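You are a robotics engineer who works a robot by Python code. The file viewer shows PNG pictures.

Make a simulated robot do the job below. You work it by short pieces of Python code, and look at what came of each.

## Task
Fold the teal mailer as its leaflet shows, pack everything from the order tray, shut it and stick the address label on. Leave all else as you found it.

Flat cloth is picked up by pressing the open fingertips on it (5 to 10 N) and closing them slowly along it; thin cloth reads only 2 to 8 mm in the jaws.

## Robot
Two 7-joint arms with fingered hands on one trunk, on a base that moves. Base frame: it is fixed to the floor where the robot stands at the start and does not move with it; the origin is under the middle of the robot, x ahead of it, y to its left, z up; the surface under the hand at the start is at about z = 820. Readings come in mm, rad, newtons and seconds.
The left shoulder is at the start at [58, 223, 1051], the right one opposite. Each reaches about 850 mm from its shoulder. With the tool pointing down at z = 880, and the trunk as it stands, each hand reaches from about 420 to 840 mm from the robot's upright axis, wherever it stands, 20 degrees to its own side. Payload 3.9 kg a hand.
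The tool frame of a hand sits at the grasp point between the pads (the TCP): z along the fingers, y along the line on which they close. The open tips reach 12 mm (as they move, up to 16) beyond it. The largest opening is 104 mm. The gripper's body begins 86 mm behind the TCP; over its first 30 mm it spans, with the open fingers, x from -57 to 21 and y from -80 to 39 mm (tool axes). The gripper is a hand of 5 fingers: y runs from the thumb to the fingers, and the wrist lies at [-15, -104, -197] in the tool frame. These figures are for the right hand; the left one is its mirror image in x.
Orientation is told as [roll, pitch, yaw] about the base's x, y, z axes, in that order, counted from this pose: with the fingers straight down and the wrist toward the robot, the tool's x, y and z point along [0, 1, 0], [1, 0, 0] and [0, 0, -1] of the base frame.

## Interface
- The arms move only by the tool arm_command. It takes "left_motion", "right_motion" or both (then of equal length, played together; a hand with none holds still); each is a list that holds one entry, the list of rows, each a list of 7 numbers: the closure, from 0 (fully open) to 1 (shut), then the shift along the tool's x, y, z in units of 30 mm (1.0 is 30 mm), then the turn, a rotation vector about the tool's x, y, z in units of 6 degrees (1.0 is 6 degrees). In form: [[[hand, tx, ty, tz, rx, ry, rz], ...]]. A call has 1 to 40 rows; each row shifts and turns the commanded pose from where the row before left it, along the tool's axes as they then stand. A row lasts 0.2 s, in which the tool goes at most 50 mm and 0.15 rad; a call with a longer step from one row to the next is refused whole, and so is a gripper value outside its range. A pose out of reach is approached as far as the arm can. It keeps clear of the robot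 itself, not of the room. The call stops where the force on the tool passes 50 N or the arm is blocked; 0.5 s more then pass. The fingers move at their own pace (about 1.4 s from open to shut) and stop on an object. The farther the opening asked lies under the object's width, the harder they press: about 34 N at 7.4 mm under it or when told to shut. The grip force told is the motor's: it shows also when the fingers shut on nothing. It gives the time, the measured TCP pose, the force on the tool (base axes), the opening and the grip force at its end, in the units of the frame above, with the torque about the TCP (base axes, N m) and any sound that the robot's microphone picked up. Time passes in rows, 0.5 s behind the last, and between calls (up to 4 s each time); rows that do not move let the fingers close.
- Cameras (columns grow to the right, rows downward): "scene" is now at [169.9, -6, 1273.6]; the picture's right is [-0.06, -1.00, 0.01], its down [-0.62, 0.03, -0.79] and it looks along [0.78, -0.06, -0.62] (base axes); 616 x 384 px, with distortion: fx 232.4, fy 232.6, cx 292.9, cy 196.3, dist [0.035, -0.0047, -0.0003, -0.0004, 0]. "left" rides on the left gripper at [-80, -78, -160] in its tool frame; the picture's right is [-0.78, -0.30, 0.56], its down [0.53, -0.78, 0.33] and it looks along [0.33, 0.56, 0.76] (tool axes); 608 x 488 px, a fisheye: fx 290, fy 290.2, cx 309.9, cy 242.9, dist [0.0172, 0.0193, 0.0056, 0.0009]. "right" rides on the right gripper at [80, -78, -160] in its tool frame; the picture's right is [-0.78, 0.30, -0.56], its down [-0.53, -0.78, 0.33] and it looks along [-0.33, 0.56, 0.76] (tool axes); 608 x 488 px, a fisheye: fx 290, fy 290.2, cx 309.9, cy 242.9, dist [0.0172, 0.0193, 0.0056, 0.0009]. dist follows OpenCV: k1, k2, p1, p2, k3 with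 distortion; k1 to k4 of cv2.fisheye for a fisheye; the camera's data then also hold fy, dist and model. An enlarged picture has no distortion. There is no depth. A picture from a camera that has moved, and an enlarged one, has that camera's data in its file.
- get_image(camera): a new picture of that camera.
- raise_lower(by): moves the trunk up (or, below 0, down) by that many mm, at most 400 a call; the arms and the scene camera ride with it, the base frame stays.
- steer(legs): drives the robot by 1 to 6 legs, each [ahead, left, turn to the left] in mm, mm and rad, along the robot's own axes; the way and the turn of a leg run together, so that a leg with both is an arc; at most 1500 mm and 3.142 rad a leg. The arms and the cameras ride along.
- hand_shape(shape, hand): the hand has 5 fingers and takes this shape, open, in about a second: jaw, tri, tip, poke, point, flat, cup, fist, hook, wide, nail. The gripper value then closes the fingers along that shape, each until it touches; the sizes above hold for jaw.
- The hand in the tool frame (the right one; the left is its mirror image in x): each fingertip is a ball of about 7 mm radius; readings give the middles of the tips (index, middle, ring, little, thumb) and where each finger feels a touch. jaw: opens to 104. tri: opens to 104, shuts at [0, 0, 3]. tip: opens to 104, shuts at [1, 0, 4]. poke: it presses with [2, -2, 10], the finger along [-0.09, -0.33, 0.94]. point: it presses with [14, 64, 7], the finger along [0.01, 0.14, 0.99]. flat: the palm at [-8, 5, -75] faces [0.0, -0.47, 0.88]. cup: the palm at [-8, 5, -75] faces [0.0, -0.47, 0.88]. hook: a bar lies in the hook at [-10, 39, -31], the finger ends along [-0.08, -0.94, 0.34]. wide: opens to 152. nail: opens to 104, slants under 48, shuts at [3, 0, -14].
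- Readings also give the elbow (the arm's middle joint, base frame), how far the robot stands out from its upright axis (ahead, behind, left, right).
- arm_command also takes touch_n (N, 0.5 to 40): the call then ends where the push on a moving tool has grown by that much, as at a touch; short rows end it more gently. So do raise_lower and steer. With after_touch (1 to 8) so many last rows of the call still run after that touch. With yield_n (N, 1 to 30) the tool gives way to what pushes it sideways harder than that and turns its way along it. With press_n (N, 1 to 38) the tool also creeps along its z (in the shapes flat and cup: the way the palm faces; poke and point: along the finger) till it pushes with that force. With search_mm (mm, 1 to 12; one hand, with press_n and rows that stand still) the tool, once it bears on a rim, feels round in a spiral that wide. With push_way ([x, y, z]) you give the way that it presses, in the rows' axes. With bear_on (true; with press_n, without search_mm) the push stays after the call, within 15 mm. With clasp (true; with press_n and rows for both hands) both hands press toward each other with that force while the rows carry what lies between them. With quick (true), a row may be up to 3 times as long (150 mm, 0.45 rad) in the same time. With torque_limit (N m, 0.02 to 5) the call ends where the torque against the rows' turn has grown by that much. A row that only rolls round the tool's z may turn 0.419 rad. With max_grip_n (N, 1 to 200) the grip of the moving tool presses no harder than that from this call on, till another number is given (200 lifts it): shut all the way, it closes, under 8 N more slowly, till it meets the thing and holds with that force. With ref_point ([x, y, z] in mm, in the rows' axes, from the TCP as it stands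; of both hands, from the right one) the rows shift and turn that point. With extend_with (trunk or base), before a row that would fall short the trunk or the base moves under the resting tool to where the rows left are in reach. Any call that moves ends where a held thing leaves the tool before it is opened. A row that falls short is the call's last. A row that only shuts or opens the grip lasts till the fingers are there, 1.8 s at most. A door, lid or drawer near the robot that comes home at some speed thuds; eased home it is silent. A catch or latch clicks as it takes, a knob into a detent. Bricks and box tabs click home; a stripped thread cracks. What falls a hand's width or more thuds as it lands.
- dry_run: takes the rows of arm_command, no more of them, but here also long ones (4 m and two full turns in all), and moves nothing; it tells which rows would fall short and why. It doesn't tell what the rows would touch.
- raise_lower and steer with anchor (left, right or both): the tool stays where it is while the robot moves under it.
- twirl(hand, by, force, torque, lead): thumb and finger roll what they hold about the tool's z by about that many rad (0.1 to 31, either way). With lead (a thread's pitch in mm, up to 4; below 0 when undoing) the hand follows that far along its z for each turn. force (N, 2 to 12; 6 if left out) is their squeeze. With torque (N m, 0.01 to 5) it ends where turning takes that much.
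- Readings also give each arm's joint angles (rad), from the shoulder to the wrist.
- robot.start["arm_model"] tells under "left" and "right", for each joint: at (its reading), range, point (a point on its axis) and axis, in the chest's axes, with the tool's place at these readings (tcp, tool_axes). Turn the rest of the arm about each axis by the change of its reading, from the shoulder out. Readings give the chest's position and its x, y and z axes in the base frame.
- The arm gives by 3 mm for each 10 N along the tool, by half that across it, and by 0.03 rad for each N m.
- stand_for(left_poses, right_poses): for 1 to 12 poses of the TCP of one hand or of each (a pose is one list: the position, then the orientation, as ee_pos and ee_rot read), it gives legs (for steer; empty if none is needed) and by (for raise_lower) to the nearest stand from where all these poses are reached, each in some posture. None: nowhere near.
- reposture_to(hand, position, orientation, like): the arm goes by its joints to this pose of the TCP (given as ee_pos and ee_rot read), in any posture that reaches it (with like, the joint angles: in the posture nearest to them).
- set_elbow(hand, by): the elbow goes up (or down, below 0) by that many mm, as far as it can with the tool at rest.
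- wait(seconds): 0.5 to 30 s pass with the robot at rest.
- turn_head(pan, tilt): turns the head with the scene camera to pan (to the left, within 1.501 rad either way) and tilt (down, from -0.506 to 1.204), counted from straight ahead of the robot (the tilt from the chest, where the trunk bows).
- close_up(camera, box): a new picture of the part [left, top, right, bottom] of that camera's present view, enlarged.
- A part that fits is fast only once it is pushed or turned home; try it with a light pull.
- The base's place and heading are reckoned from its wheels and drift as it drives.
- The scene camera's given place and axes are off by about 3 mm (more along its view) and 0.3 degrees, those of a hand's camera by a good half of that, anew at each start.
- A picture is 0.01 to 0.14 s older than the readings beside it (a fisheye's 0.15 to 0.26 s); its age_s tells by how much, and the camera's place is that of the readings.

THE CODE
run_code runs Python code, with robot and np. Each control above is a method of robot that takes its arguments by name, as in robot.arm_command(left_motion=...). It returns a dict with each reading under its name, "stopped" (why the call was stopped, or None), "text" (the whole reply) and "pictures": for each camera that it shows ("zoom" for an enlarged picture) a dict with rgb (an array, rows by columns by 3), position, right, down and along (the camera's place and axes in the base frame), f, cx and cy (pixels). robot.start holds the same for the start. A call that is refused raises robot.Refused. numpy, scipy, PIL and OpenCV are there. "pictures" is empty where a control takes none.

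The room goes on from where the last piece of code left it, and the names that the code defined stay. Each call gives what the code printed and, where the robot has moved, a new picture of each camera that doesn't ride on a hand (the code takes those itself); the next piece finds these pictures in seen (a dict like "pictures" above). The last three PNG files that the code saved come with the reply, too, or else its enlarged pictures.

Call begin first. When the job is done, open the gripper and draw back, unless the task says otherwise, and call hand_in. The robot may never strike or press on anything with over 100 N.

Request:
begin()

```text
The code runs in /workdir/runs/start0.
clock: 0.0
left_ee_pos: [526.3, 247.7, 1106.7]
left_ee_rot: [0.0, 0.001, 0.001]
left_contact_force: [-0.2, 0.0, -0.5]
left_ft_torque: [-0.02, 0.05, 0.02]
left_width: 103.7
left_grasp_force: 0.1
left_shape: jaw
left_fingertips: [[-5.7, 58.2, 3.6], [10.9, 58.5, 4.2], [26.9, 59.7, 0.6], [43.9, 57.1, -19.3], [-0.1, -58.9, 2.2]]
left_joint angles: [1.766, 0.712, -0.712, 1.71, 1.133, -2.012, 0.696]
left_elbow: [317.1, 428.2, 1073.4]
right_ee_pos: [449.4, -226.8, 1026.4]
right_ee_rot: [0.0, 0.003, 0.0]
right_contact_force: [0.4, -0.4, -0.1]
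right_ft_torque: [-0.01, -0.02, -0.02]
right_width: 103.8
right_grasp_force: 0.1
right_shape: jaw
right_fingertips: [[6.0, 58.4, 3.4], [-11.1, 59.5, 3.6], [-27.8, 58.5, -0.4], [-43.5, 57.6, -19.3], [0.3, -59.3, 2.2]]
right_joint angles: [1.653, 0.918, -0.796, 2.152, -1.854, 1.918, -2.128]
right_elbow: [268.8, -471.9, 1046.9]
trunk travel left (down, up): [-175.0, 216.0]
robot x, y, heading: [1.2, -5.2, 0.002]
stands out: [602.0, 424.0, 508.0, 552.0]
chest position: [20.9, 0.2, 1056.4]
chest axes: [[0.9857, 0.0, -0.1685], [0.0, 1.0, 0.0001], [0.1685, -0.0001, 0.9857]]
head pan, tilt: [-0.065, 0.499]
at 0 s; pictures: scene
```

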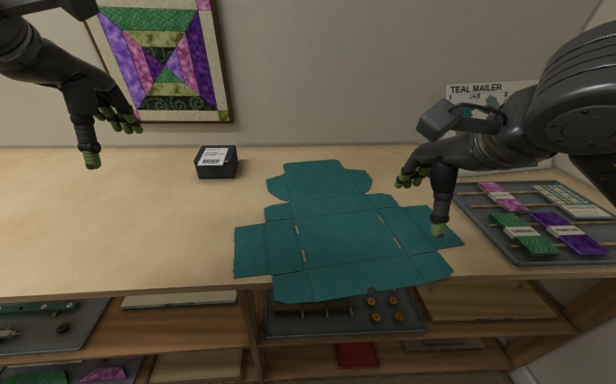

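```python
import json
print(robot.start.keys())
print(robot.start['arm_model'])
print([m for m in dir(robot) if not m.startswith('_')])
r=robot.get_image(camera='right'); print(r['text'])
from PIL import Image
Image.fromarray(r['pictures']['right']['rgb']).save('r.png')
r=robot.get_image(camera='left')
Image.fromarray(r['pictures']['left']['rgb']).save('l.png')
r=robot.close_up(camera='scene',box=[210,140,480,320])
print({k:v for k,v in r['pictures']['zoom'].items() if k!='rgb'}, r['pictures']['zoom']['rgb'].shape)
Image.fromarray(r['pictures']['zoom']['rgb']).save('z.png')
```

```text
dict_keys(['stopped', 'text', 'clock', 'left_ee_pos', 'left_ee_rot', 'left_contact_force', 'left_ft_torque', 'left_width', 'left_grasp_force', 'left_shape', 'left_fingertips', 'left_joint angles', 'left_elbow', 'right_ee_pos', 'right_ee_rot', 'right_contact_force', 'right_ft_torque', 'right_width', 'right_grasp_force', 'right_shape', 'right_fingertips', 'right_joint angles', 'right_elbow', 'trunk travel left (down, up)', 'robot x, y, heading', 'stands out', 'chest position', 'chest axes', 'head pan, tilt', 'pictures', 'arm_model'])
{'left': {'at': [1.76575, 0.71244, -0.7114, 1.71077, 1.13307, -2.01202, 0.69708], 'range': [[-1.15192, 2.96706], [-0.40143, 2.56563], [-2.56563, 2.56563], [0.03491, 2.51327], [-2.86234, 2.86234], [-2.00713, 2.00713], [-3.00197, 3.00197]], 'point': [[37.9, 153.6, 0.4], [37.9, 223.2, 0.4], [110.8, 287.4, 14.9], [286.4, 427.4, 65.4], [317.7, 382.8, 147.8], [351.5, 263.5, 311.8], [391.5, 263.5, 274.1]], 'axis': [[0.0, -1.0, 0.0001], [-0.1957, 0.0001, 0.9807], [-0.7421, -0.6537, -0.148], [0.6133, -0.5733, -0.5433], [-0.1641, 0.5804, -0.7976], [-0.4398, -0.7668, -0.4675], [-0.7284, 0.0, 0.6852]], 'slides': [False, False, False, False, False, False, False], 'tcp': [487.8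, 248.5, 135.1], 'tool_axes': [[-0.0001, 1.0, -0.0001], [0.9856, 0.0001, 0.1694], [0.1694, -0.0001, -0.9856]]}, 'right': {'at': [1.6523, 0.91874, -0.79587, 2.15129, -1.85267, 1.91777, -2.12686], 'range': [[-1.15192, 2.96706], [-0.40143, 2.56563], [-2.56563, 2.56563], [0.03491, 2.51327], [-2.86234, 2.86234], [-2.00713, 2.00713], [-3.00197, 3.00197]], 'point': [[37.8, -153.4, 0.4], [37.8, -222.9, 0.4], [97.3, -301.1, 5.4], [246.1, -474.7, 31.9], [270.8, -405.9, 98.5], [289.8, -241.7, 220.8], [329.9, -241.7, 183.0]], 'axis': [[0.0, -1.0, 0.0001], [0.0833, -0.0001, -0.9965], [0.6047, -0.7948, 0.0507], [-0.6137, -0.4245, 0.6657], [0.0928, 0.7985, 0.5948], [-0.5823, 0.528, -0.6181], [0.728, 0.0002, -0.6856]], 'slides': [False, False, False, False, False, False, False], 'tcp': [426.1, -226.7, 44.0], 'tool_axes': [[0.0, 1.0, 0.0003], [0.9857, 0.0, 0.1688], [0.1688, 0.0003, -0.9857]]}}
['Refused', 'start']
taken
{'position': array([ 169.9,   -6. , 1273.6]), 'right': array([-0.0628, -0.998 ,  0.0106]), 'down': array([-0.6181,  0.0305, -0.7855]), 'along': array([ 0.7836, -0.0559, -0.6188]), 'f': 501.5, 'cx': 198.8, 'cy': 120.9, 'age_s': 0.047} (385, 616, 3)
at 0 s; pictures: r.png, l.png, z.png
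```

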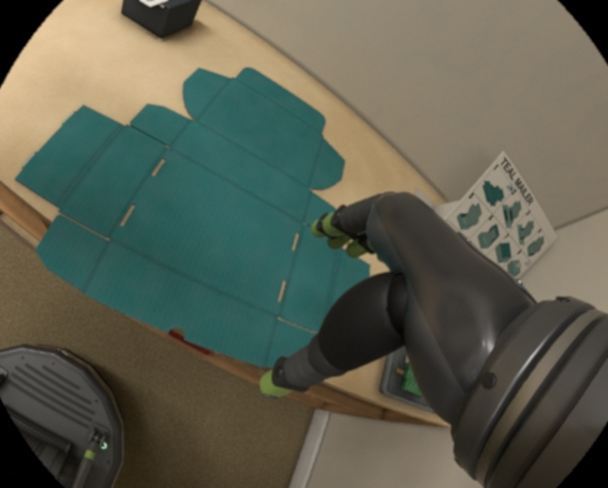

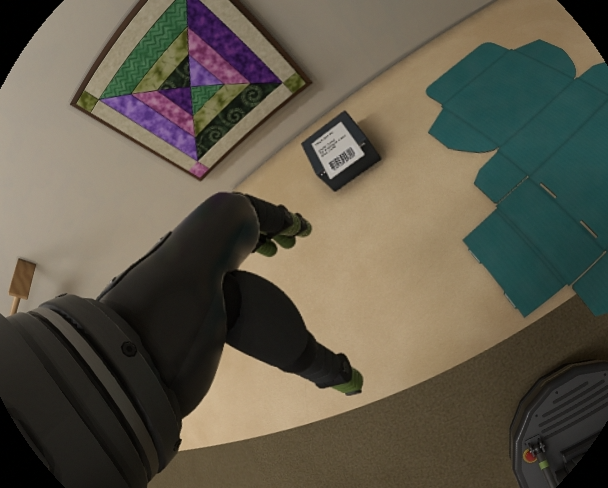

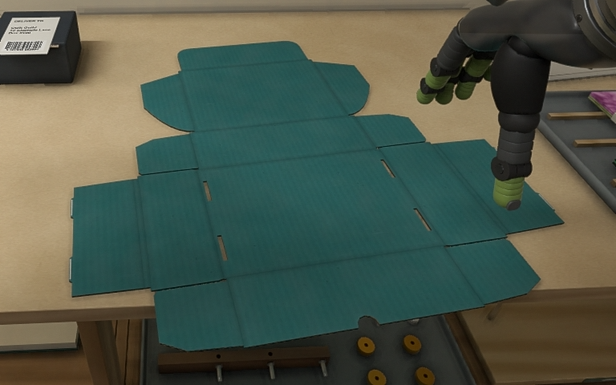

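```python
r=robot.close_up(camera='right',box=[435,145,565,290])
im=Image.fromarray(r['pictures']['zoom']['rgb']); print(im.size); im.resize((im.width*2,im.height*2),Image.LANCZOS).save('z.png')
```

```text
(608, 608)
at 0 s; pictures: z.png
```

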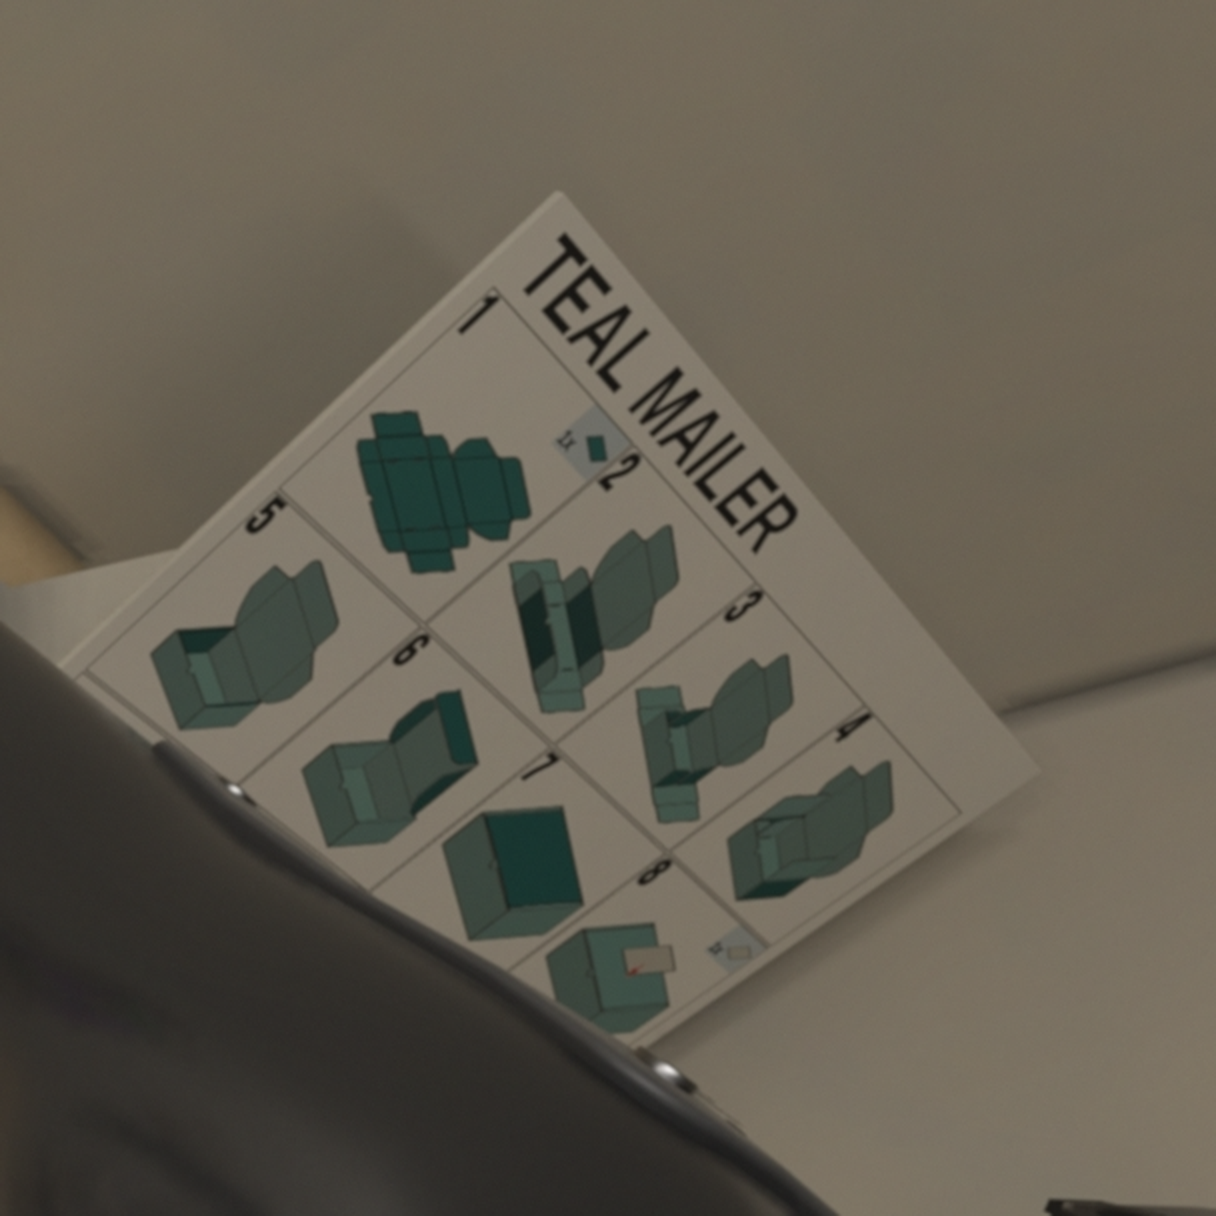

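```python
lib = r'''
import numpy as np, cv2
from PIL import Image, ImageDraw
from scipy.spatial.transform import Rotation as Rot
np.set_printoptions(precision=2, suppress=True, linewidth=160)
R0=np.array([[0,1,0],[1,0,0],[0,0,-1.]]).T
def rpy2R(r): return Rot.from_euler('xyz',r).as_matrix()@R0
def R2rpy(R): return Rot.from_matrix(R@R0.T).as_euler('xyz')
def Rx(a): return Rot.from_rotvec([np.radians(a),0,0]).as_matrix()
def Ry(a): return Rot.from_rotvec([0,np.radians(a),0]).as_matrix()
def Rz(a): return Rot.from_rotvec([0,0,np.radians(a)]).as_matrix()
def A(*a): return np.array(a,float)
def unit(v): v=np.array(v,float); return v/np.linalg.norm(v)
S={}
GR={'left':0.,'right':0.}
def upd(r):
    for k,v in r.items():
        if k not in('pictures','text'): S[k]=v
    S['text']=r.get('text')
    return r
def pos(h): return np.array(S[h+'_ee_pos'],float)
def rot(h): return rpy2R(S[h+'_ee_rot'])
def frc(h): return np.array(S[h+'_contact_force'],float)
def st(hs=('left','right')):
    if isinstance(hs,str): hs=[hs]
    for h in hs:
        print(h,'p',pos(h),'rpy',np.degrees(S[h+'_ee_rot']).round(1),'F',frc(h),'w',S[h+'_width'],'g',S[h+'_grasp_force'],'stop',S.get('stopped'))
def interp(p0,R_0,p1,R_1,n):
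    rv=Rot.from_matrix(R_0.T@R_1).as_rotvec()
    return [(p0+(p1-p0)*(i/n),R_0@Rot.from_rotvec(rv*i/n).as_matrix()) for i in range(1,n+1)]
def rows_from(p,R,poses,g):
    rows=[]
    gs=g if hasattr(g,'__len__') else [g]*len(poses)
    for (q,Q),gg in zip(poses,gs):
        d=R.T@(q-p)/30; w=np.degrees(Rot.from_matrix(R.T@Q).as_rotvec())/6
        rows.append([float(gg)]+[float(x) for x in d]+[float(x) for x in w]); p,R=q,Q
    return rows
def nsteps(p0,R_0,p1,R_1,step,astep):
    a=np.degrees(Rot.from_matrix(R_0.T@R_1).magnitude())
    return max(1,int(np.ceil(max(np.linalg.norm(p1-p0)/step,a/astep)-1e-6)))
def densify(h,wps,step=30,astep=7):
    p,R=pos(h),rot(h); out=[]
    for w in wps:
        q,Q=w; q=p if q is None else np.array(q,float); Q=R if Q is None else Q
        out+=interp(p,R,q,Q,nsteps(p,R,q,Q,step,astep)); p,R=q,Q
    return out
def extra(r):
    t=r['text']
    for l in t.split('\n'):
        k=l.split(':')[0]
        if k not in KEYS: print('  >>',l[:400])
def run(paths,g=None,**kw):
    # paths: {hand:[(p,R),...]} dense
    n=max(len(v) for v in paths.values())
    paths={h:v+[v[-1]]*(n-len(v)) for h,v in paths.items()}
    if g is not None:
        for h in paths:
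            gg=g.get(h) if isinstance(g,dict) else g
            if gg is not None: GR[h]=gg
    for i in range(0,n,40):
        a={h+'_motion':[rows_from(pos(h),rot(h),v[i:i+40],GR[h])] for h,v in paths.items()}
        r=upd(robot.arm_command(**a,**kw)); extra(r)
        if r['stopped']: break
    return r
def path(h,wps,step=30,astep=7,g=None,**kw):
    return run({h:densify(h,wps,step,astep)},g=g,**kw)
def mv(h,p=None,R=None,step=30,astep=7,g=None,**kw):
    return path(h,[(p,R)],step,astep,g,**kw)
def rel(h,d,**kw): return mv(h,pos(h)+np.array(d,float),None,**kw)
def grip(h,g,n=1,**kw):
    GR[h]=g
    r=upd(robot.arm_command(**{h+'_motion':[[[float(g),0,0,0,0,0,0]]*n]},**kw)); extra(r); return r
def dry(h,wps):
    p,R=pos(h),rot(h)
    rows=rows_from(p,R,[(np.array(q,float),Q) for q,Q in wps],GR[h])
    r=robot.dry_run(**{h+'_motion':[rows]}); return r['text']
def shape(h,s):
    r=upd(robot.hand_shape(shape=s,hand=h)); GR[h]=0.; extra(r); return r
def repo(h,p,R,like=None):
    kw={} if like is None else {'like':[float(x) for x in like]}
    r=upd(robot.reposture_to(hand=h,position=[float(x) for x in p],orientation=[float(x) for x in R2rpy(R)],**kw)); extra(r); return r
def head(p,t):
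    r=upd(robot.turn_head(pan=p,tilt=t)); extra(r); return r
def tips(h): return pos(h)+np.array(S[h+'_fingertips'])@rot(h).T
CAM={'scene':dict(fx=232.4,fy=232.6,cx=292.9,cy=196.3,dist=np.array([0.035,-0.0047,-0.0003,-0.0004,0]),fish=False),
 'left':dict(fx=290,fy=290.2,cx=309.9,cy=242.9,dist=np.array([0.0172,0.0193,0.0056,0.0009]),fish=True)}
CAM['right']=CAM['left']
def snap(cam,fn=None,sc=1):
    p=dict(robot.get_image(camera=cam)['pictures'][cam]); p['cam']=cam
    if fn: save(p,fn,sc)
    return p
def zoom(cam,box,fn=None,sc=1):
    p=dict(robot.close_up(camera=cam,box=[int(round(b)) for b in box])['pictures']['zoom']); p['cam']='zoom'
    if fn: save(p,fn,sc)
    return p
def save(p,fn,sc=1,gam=0.8):
    a=p['rgb'] if isinstance(p,dict) else p
    a=(255*(np.asarray(a)/255.)**gam).astype(np.uint8)
    im=Image.fromarray(a)
    if sc!=1: im=im.resize((int(im.width*sc),int(im.height*sc)),Image.BICUBIC)
    im.save(fn)
def camR(p): return np.array([p['right'],p['down'],p['along']],float).T
def ray(p,uv):
    uv=np.array(uv,float).reshape(-1,1,2)
    if p['cam']=='zoom': n=(uv.reshape(-1,2)-[p['cx'],p['cy']])/p['f']
    else:
        c=CAM[p['cam']]; K=np.array([[c['fx'],0,c['cx']],[0,c['fy'],c['cy']],[0,0,1.]])
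        n=(cv2.fisheye.undistortPoints(uv,K,c['dist']) if c['fish'] else cv2.undistortPoints(uv,K,c['dist'])).reshape(-1,2)
    d=np.c_[n,np.ones(len(n))]@camR(p).T
    return d/np.linalg.norm(d,axis=1,keepdims=True)
def onz(p,uv,z):
    d=ray(p,uv); o=np.array(p['position'],float)
    return np.squeeze(o+d*((z-o[2])/d[:,2])[:,None])
def onplane(p,uv,q,n):
    d=ray(p,uv); o=np.array(p['position'],float); n=np.array(n,float)
    return np.squeeze(o+d*(((np.array(q)-o)@n)/(d@n))[:,None])
def proj(p,X):
    X=np.array(X,float).reshape(-1,3); c3=(X-np.array(p['position']))@camR(p)
    if p['cam']=='zoom': return np.squeeze(c3[:,:2]/c3[:,2:]*p['f']+[p['cx'],p['cy']])
    c=CAM[p['cam']]; k=c['dist']
    if c['fish']:
        r=np.hypot(c3[:,0],c3[:,1])+1e-9; th=np.arctan2(r,c3[:,2]); td=th*(1+k[0]*th**2+k[1]*th**4+k[2]*th**6+k[3]*th**8)
        n=c3[:,:2]*(td/r)[:,None]
    else:
        x=c3[:,0]/c3[:,2]; y=c3[:,1]/c3[:,2]; r2=x*x+y*y; f=1+k[0]*r2+k[1]*r2**2
        n=np.c_[x*f+2*k[2]*x*y+k[3]*(r2+2*x*x),y*f+k[2]*(r2+2*y*y)+2*k[3]*x*y]
    return np.squeeze(n*[c['fx'],c['fy']]+[c['cx'],c['cy']])
def tri(obs):
    M=np.zeros((3,3));b=np.zeros(3)
    for p,uv in obs:
        d=ray(p,uv)[0]; P=np.eye(3)-np.outer(d,d); M+=P; b+=P@np.array(p['position'])
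    X=np.linalg.solve(M,b)
    return X,[round(float(np.linalg.norm(np.cross(ray(p,uv)[0],X-np.array(p['position'])))),1) for p,uv in obs]
def look(cam,X,r,fn=None,sc=1):
    p=snap(cam); uv=proj(p,X); d=np.linalg.norm(np.array(X)-p['position'])
    f=232 if cam=='scene' else 290; s=r/d*f
    H,W=p['rgb'].shape[:2]; sy=s*0.625 if cam=='scene' else s
    box=[max(0,uv[0]-s),max(0,uv[1]-sy),min(W,uv[0]+s),min(H,uv[1]+sy)]
    return zoom(cam,box,fn,sc)
def ortho(p,z,x0,x1,y0,y1,s=2,fn=None,grid=50):
    # top view: up=+x, left=+y
    xs=x1-np.arange(int((x1-x0)*s))/s; ys=y1-np.arange(int((y1-y0)*s))/s
    Y,X=np.meshgrid(ys,xs); P=np.c_[X.ravel(),Y.ravel(),np.full(X.size,z)]
    uv=proj(p,P).reshape(X.shape+(2,)).astype(np.float32)
    im=cv2.remap(np.ascontiguousarray(p['rgb']),uv[...,0],uv[...,1],cv2.INTER_CUBIC)
    im=(255*(im/255.)**0.75).astype(np.uint8)
    I=Image.fromarray(im); d=ImageDraw.Draw(I)
    if grid:
        for x in range(int(np.ceil(x0/grid)*grid),int(x1)+1,grid):
            d.text((2,(x1-x)*s-5),str(x),fill=(255,255,0))
            for y in range(int(np.ceil(y0/grid)*grid),int(y1)+1,grid):
                u,v=(y1-y)*s,(x1-x)*s; d.line([u-3,v,u+3,v],fill=(255,0,0)); d.line([u,v-3,u,v+3],fill=(255,0,0))
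        for y in range(int(np.ceil(y0/grid)*grid),int(y1)+1,grid): d.text(((y1-y)*s-10,2),str(y),fill=(255,255,0))
    if fn: I.save(fn)
    return I
KEYS=set(robot.start.keys())
'''
open('lib.py','w').write(lib); exec(lib)
upd(robot.start)
print(dry('right',[(A(430,-120,1130),R0)]))
r=mv('right',A(430,-120,1150),R0); print(r['text']); st()
head(-0.55,0.45)
p=snap('scene','s.png',2)
```

```text
every row is in reach
right fingertips at the last pose, as now bent (base frame): [[487.0, -114.0, 1129.0], [488.0, -131.0, 1128.0], [488.0, -148.0, 1132.0], [486.0, -163.0, 1151.0], [370.0, -120.0, 1129.0]]
  >> right joints allow a turn about the tool's z of: [1.92, -1.047]
clock: 2.3
left_ee_pos: [526.5, 248.1, 1106.6]
left_ee_rot: [0.0, 0.001, 0.001]
left_contact_force: [0.1, 0.6, 0.9]
left_ft_torque: [0.0, 0.0, -0.01]
left_width: 103.7
left_grasp_force: 0.0
left_shape: jaw
left_fingertips: [[-5.7, 58.2, 3.6], [10.9, 58.5, 4.2], [26.9, 59.7, 0.6], [43.9, 57.1, -19.3], [-0.1, -58.9, 2.2]]
left_joint angles: [1.768, 0.709, -0.709, 1.709, 1.131, -2.016, 0.695]
left_elbow: [315.4, 425.2, 1074.5]
right_ee_pos: [428.4, -119.5, 1149.7]
right_ee_rot: [0.0, 0.003, 0.0]
right_contact_force: [-0.3, -0.6, 0.4]
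right_ft_torque: [-0.02, -0.01, -0.01]
right_width: 103.4
right_grasp_force: 0.0
right_shape: jaw
right_fingertips: [[6.0, 58.4, 3.4], [-11.1, 59.5, 3.6], [-27.8, 58.5, -0.4], [-43.5, 57.6, -19.3], [0.3, -59.3, 2.2]]
right_joint angles: [2.423, 0.651, -1.361, 1.866, -1.473, 1.782, -1.913]
right_elbow: [266.7, -406.4, 1224.0]
right joints allow a turn about the tool's z of: [1.92, -1.047]
trunk travel left (down, up): [-175.0, 216.0]
robot x, y, heading: [1.2, -5.2, 0.002]
stands out: [602.0, 424.0, 508.0, 474.0]
chest position: [20.6, 0.6, 1055.0]
chest axes: [[0.9855, -0.0001, -0.1697], [0.0, 1.0, -0.0004], [0.1697, 0.0004, 0.9855]]
head pan, tilt: [-0.065, 0.499]
left p [ 526.5  248.1 1106.6] rpy [0.  0.1 0.1] F [0.1 0.6 0.9] w 103.7 g 0.0 stop None
right p [ 428.4 -119.5 1149.7] rpy [0.  0.2 0. ] F [-0.3 -0.6  0.4] w 103.4 g 0.0 stop None
at 4 s; pictures: scene, s.png
```

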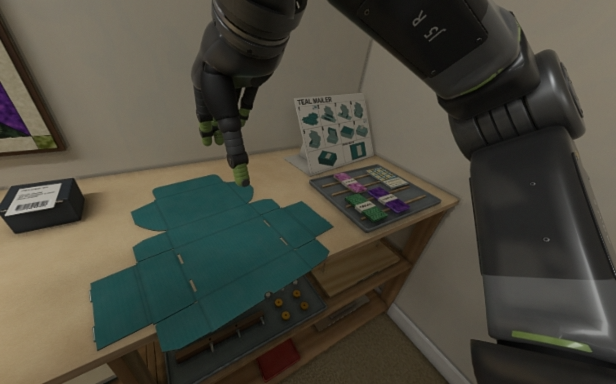

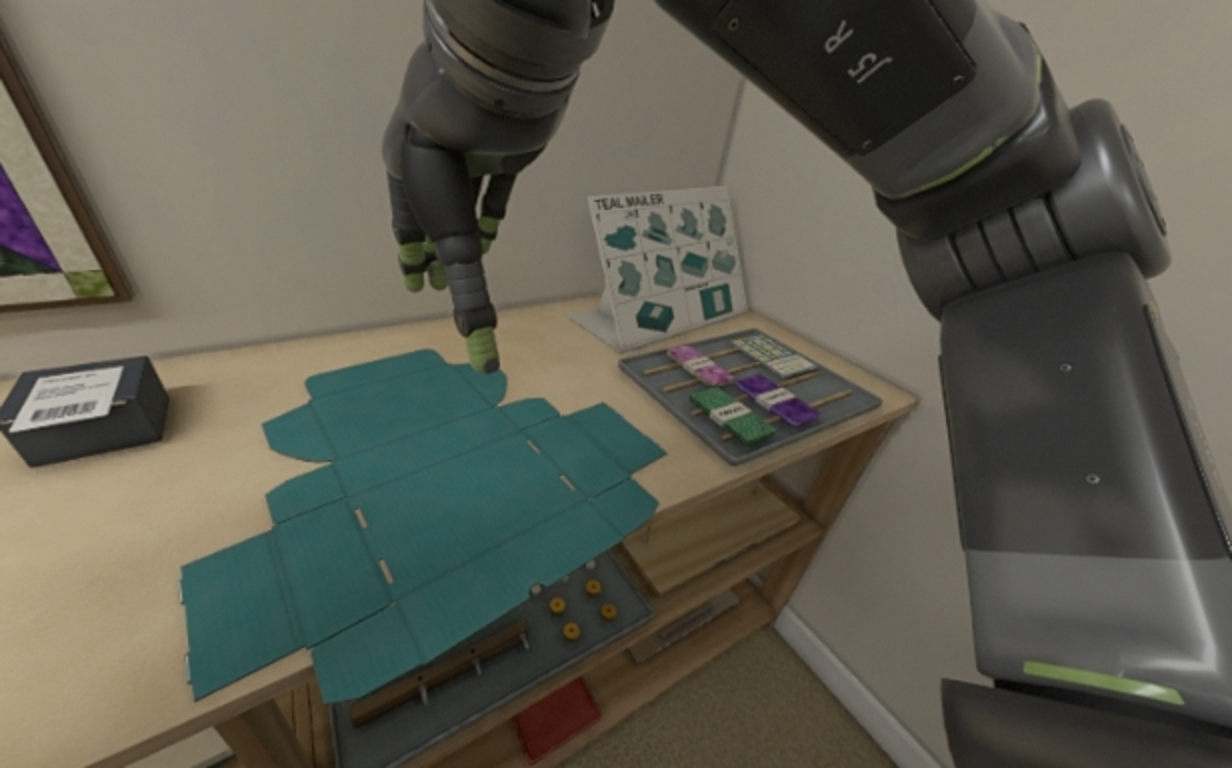

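```python
KEYS|={"right joints allow a turn about the tool's z of","left joints allow a turn about the tool's z of"}
zoom('scene',[285,90,385,140],'a.png',2)
zoom('scene',[290,125,390,178],'b.png',2)
ptray=zoom('scene',[305,155,445,238],'c.png',2)
```

```text
at 4 s; pictures: a.png, b.png, c.png
```

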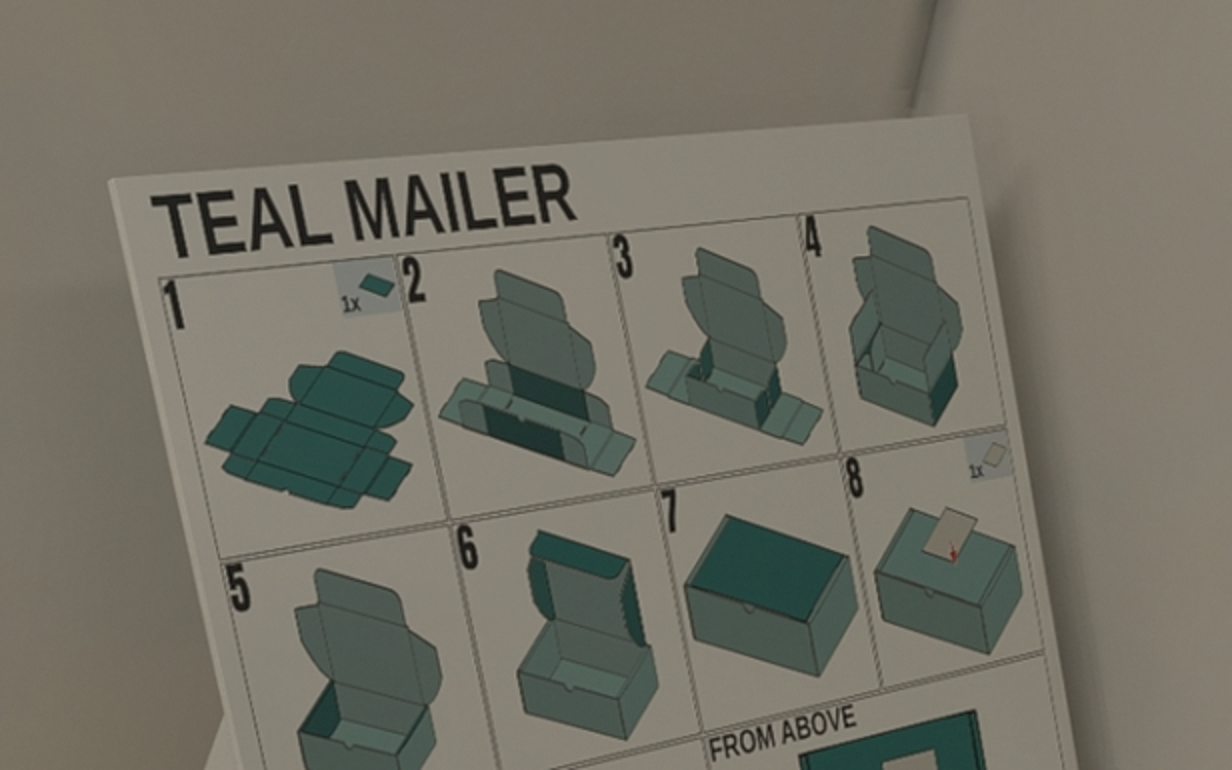

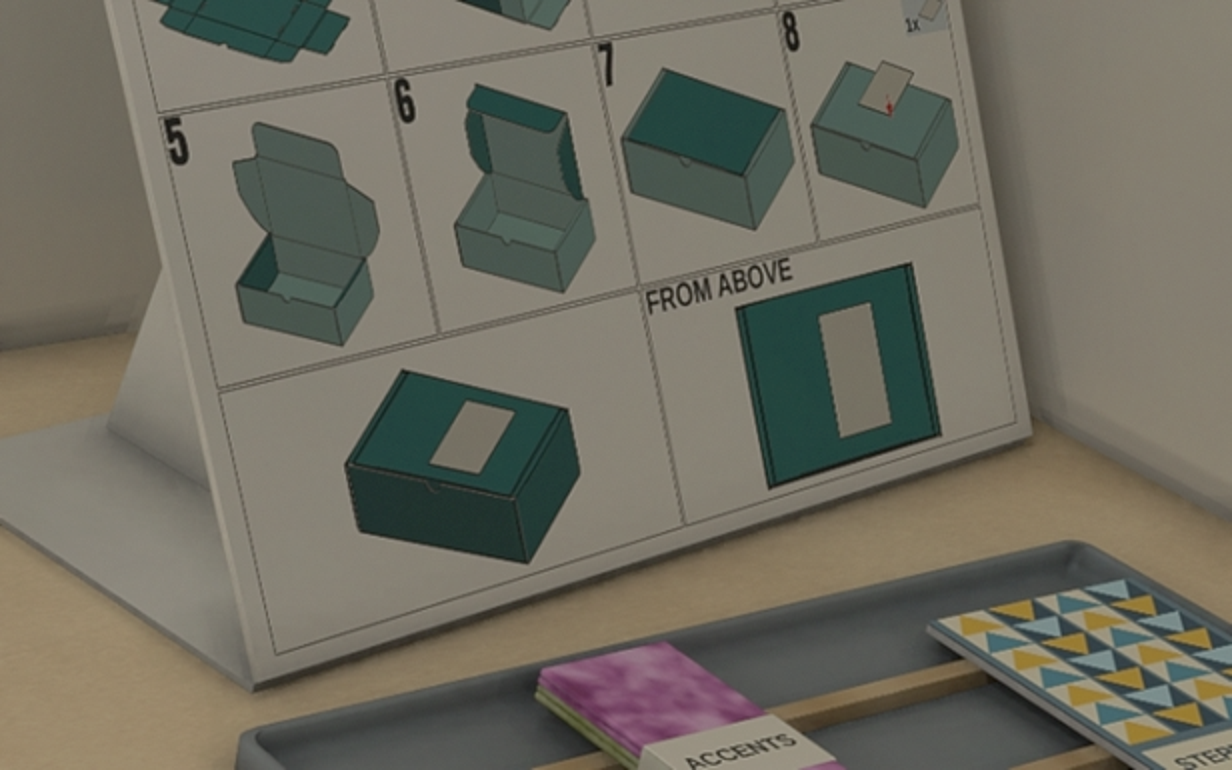

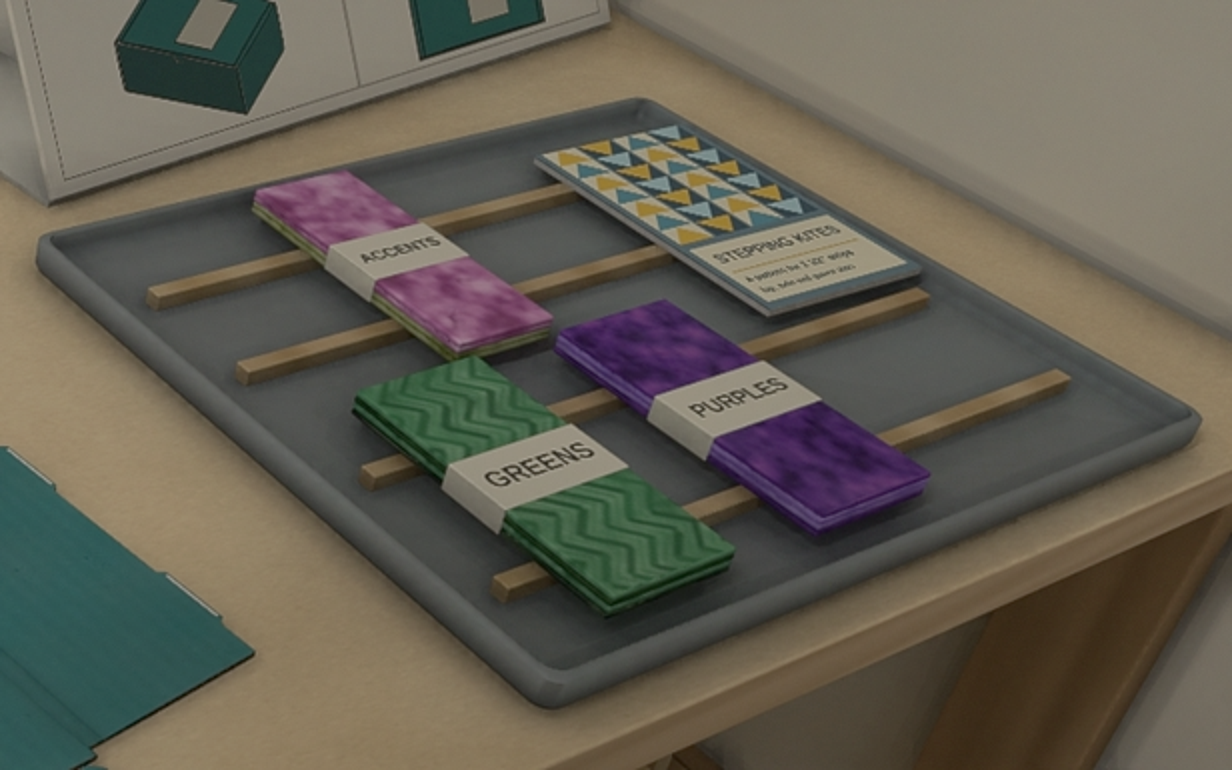

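```python
pleaf=zoom('scene',[335,135,380,165],'leaf.png',2)
pS1=snap('scene')
ortho(pS1,820,380,1050,-900,350,s=1.1,fn='a.png')
pR=snap('right'); pL=snap('left')
ortho(pR,820,380,1000,-480,200,s=1.6,fn='b.png')
ortho(pL,820,380,1000,-480,250,s=1.6,fn='c.png')
```

```text
at 4 s; pictures: a.png, b.png, c.png
```

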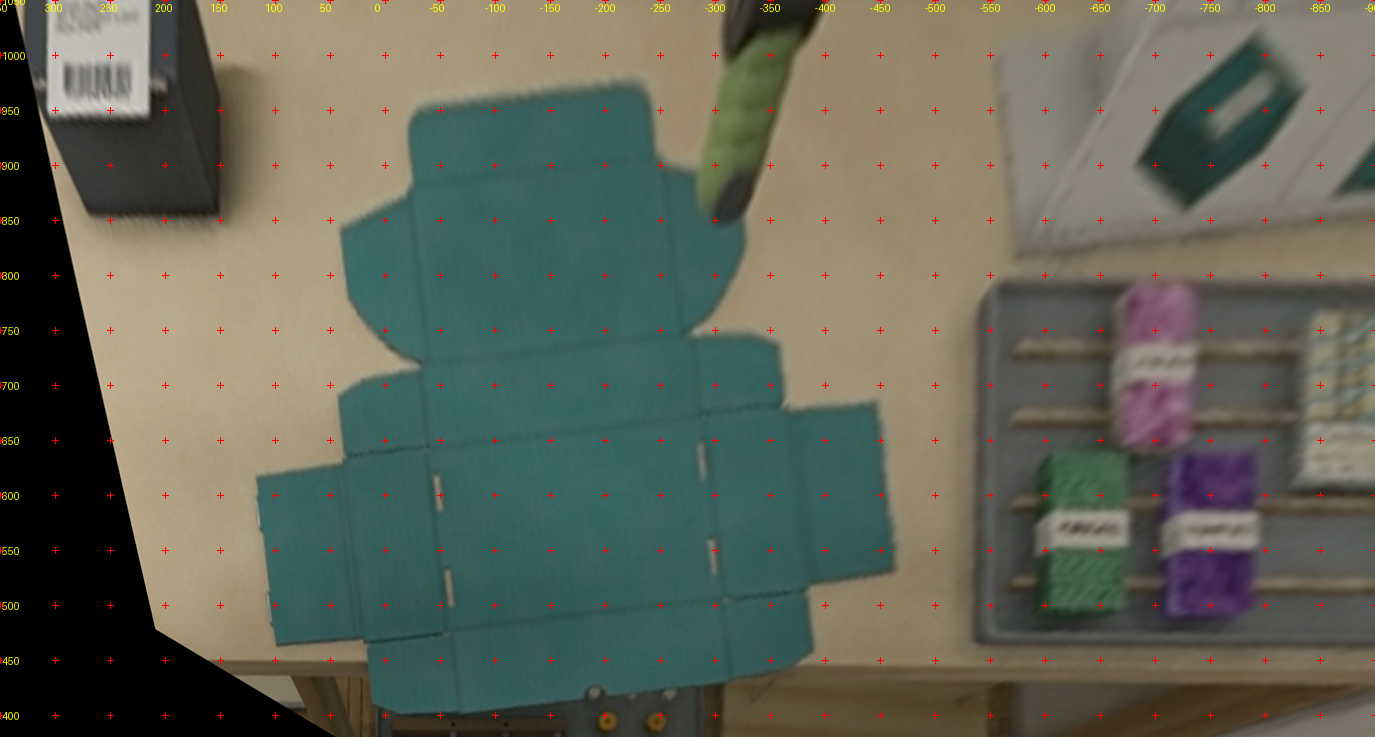

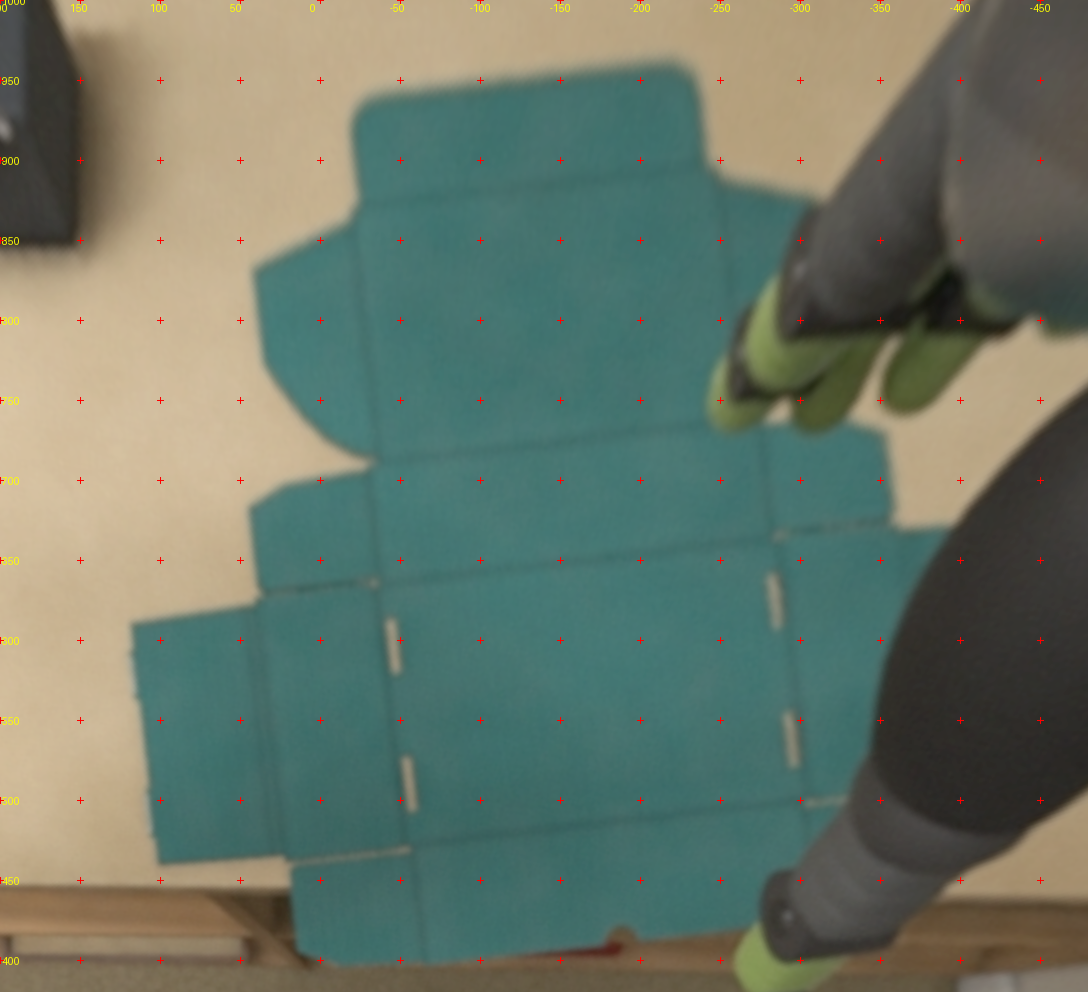

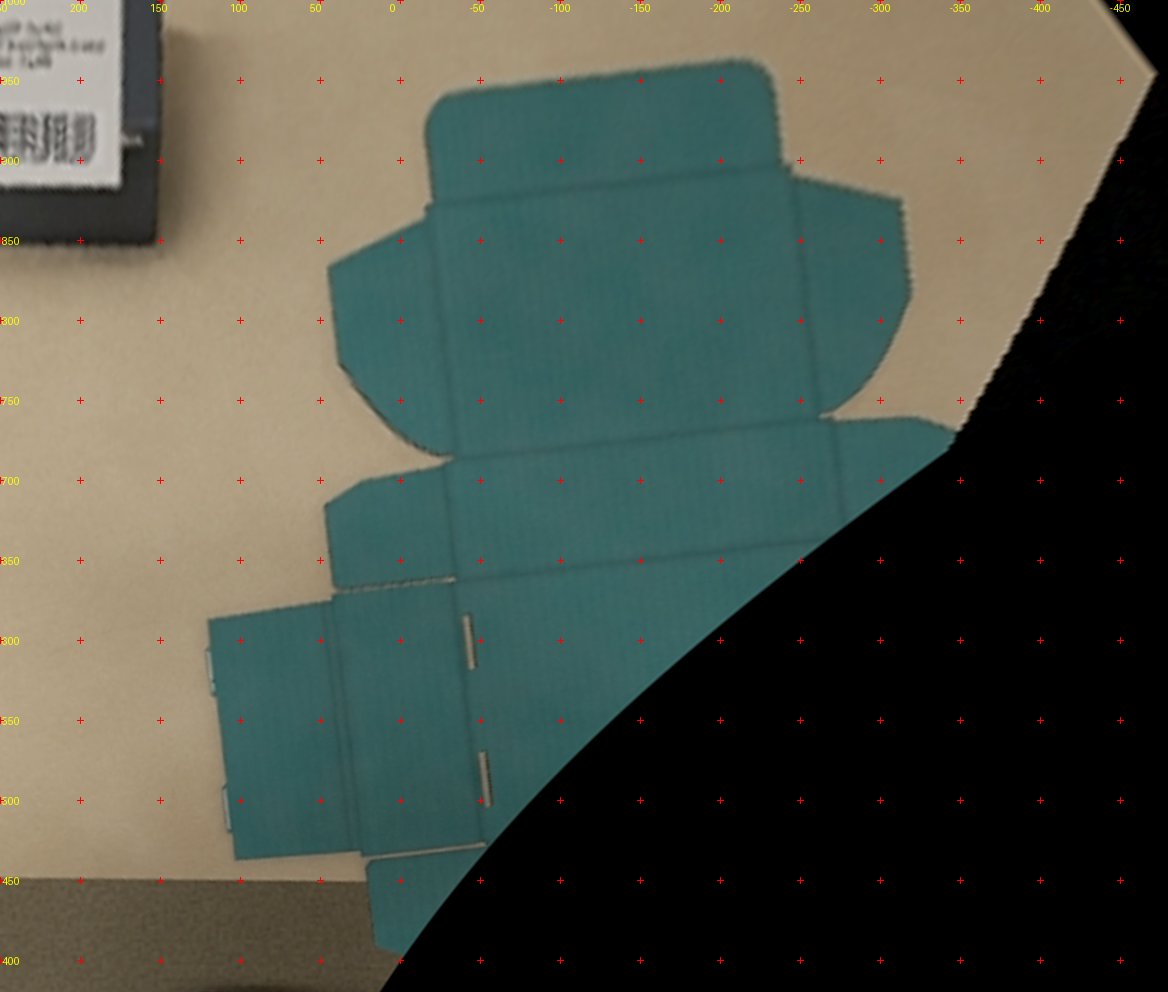

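```python
zL1=look('left',A(540,60,824),110,'a.png',1.6)
zL2=look('left',A(830,-60,824),150,'b.png',1.6)
zL3=look('left',A(880,220,870),90,'c.png',1.6)
```

```text
at 4 s; pictures: a.png, b.png, c.png
```

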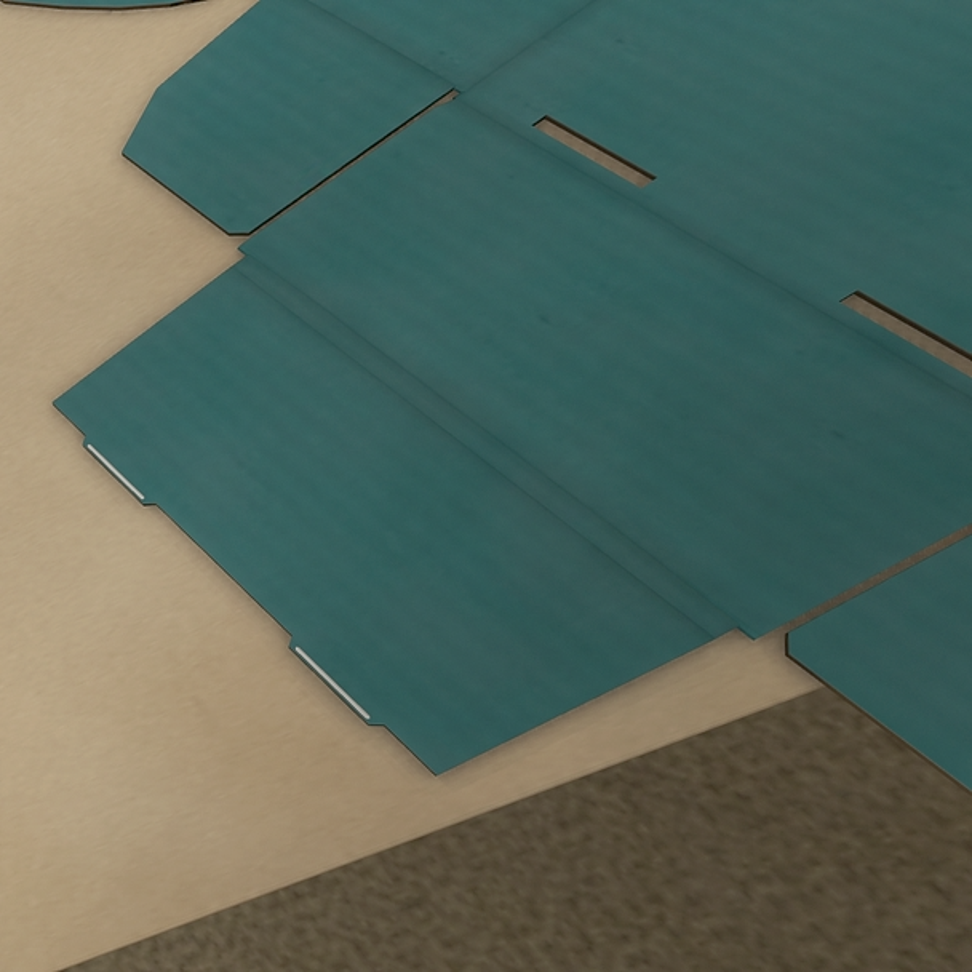

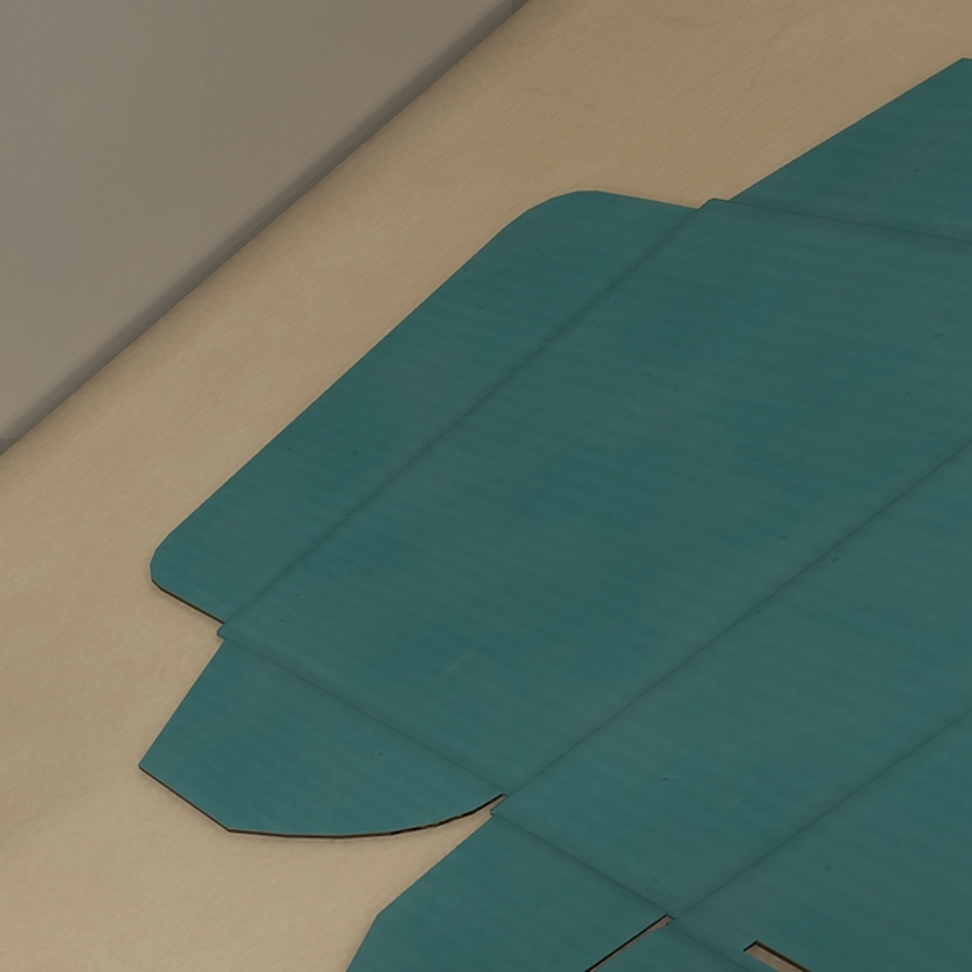

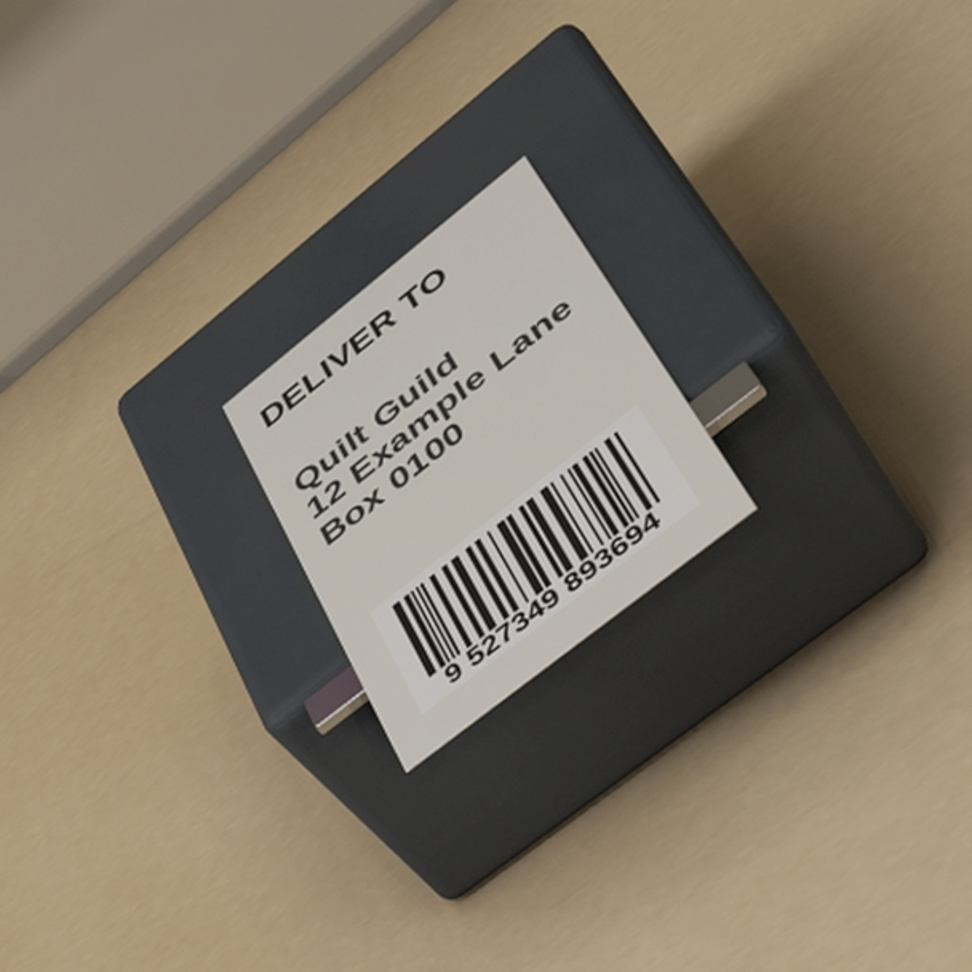

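```python
head(-0.1,0.7)
zS1=look('scene',A(540,30,824),150,'a.png',2)
zS2=look('scene',A(830,-60,824),190,'b.png',2)
zR1=look('right',A(540,60,824),110,'c.png',1.6)
```

```text
at 5 s; pictures: scene, a.png, b.png, c.png
```

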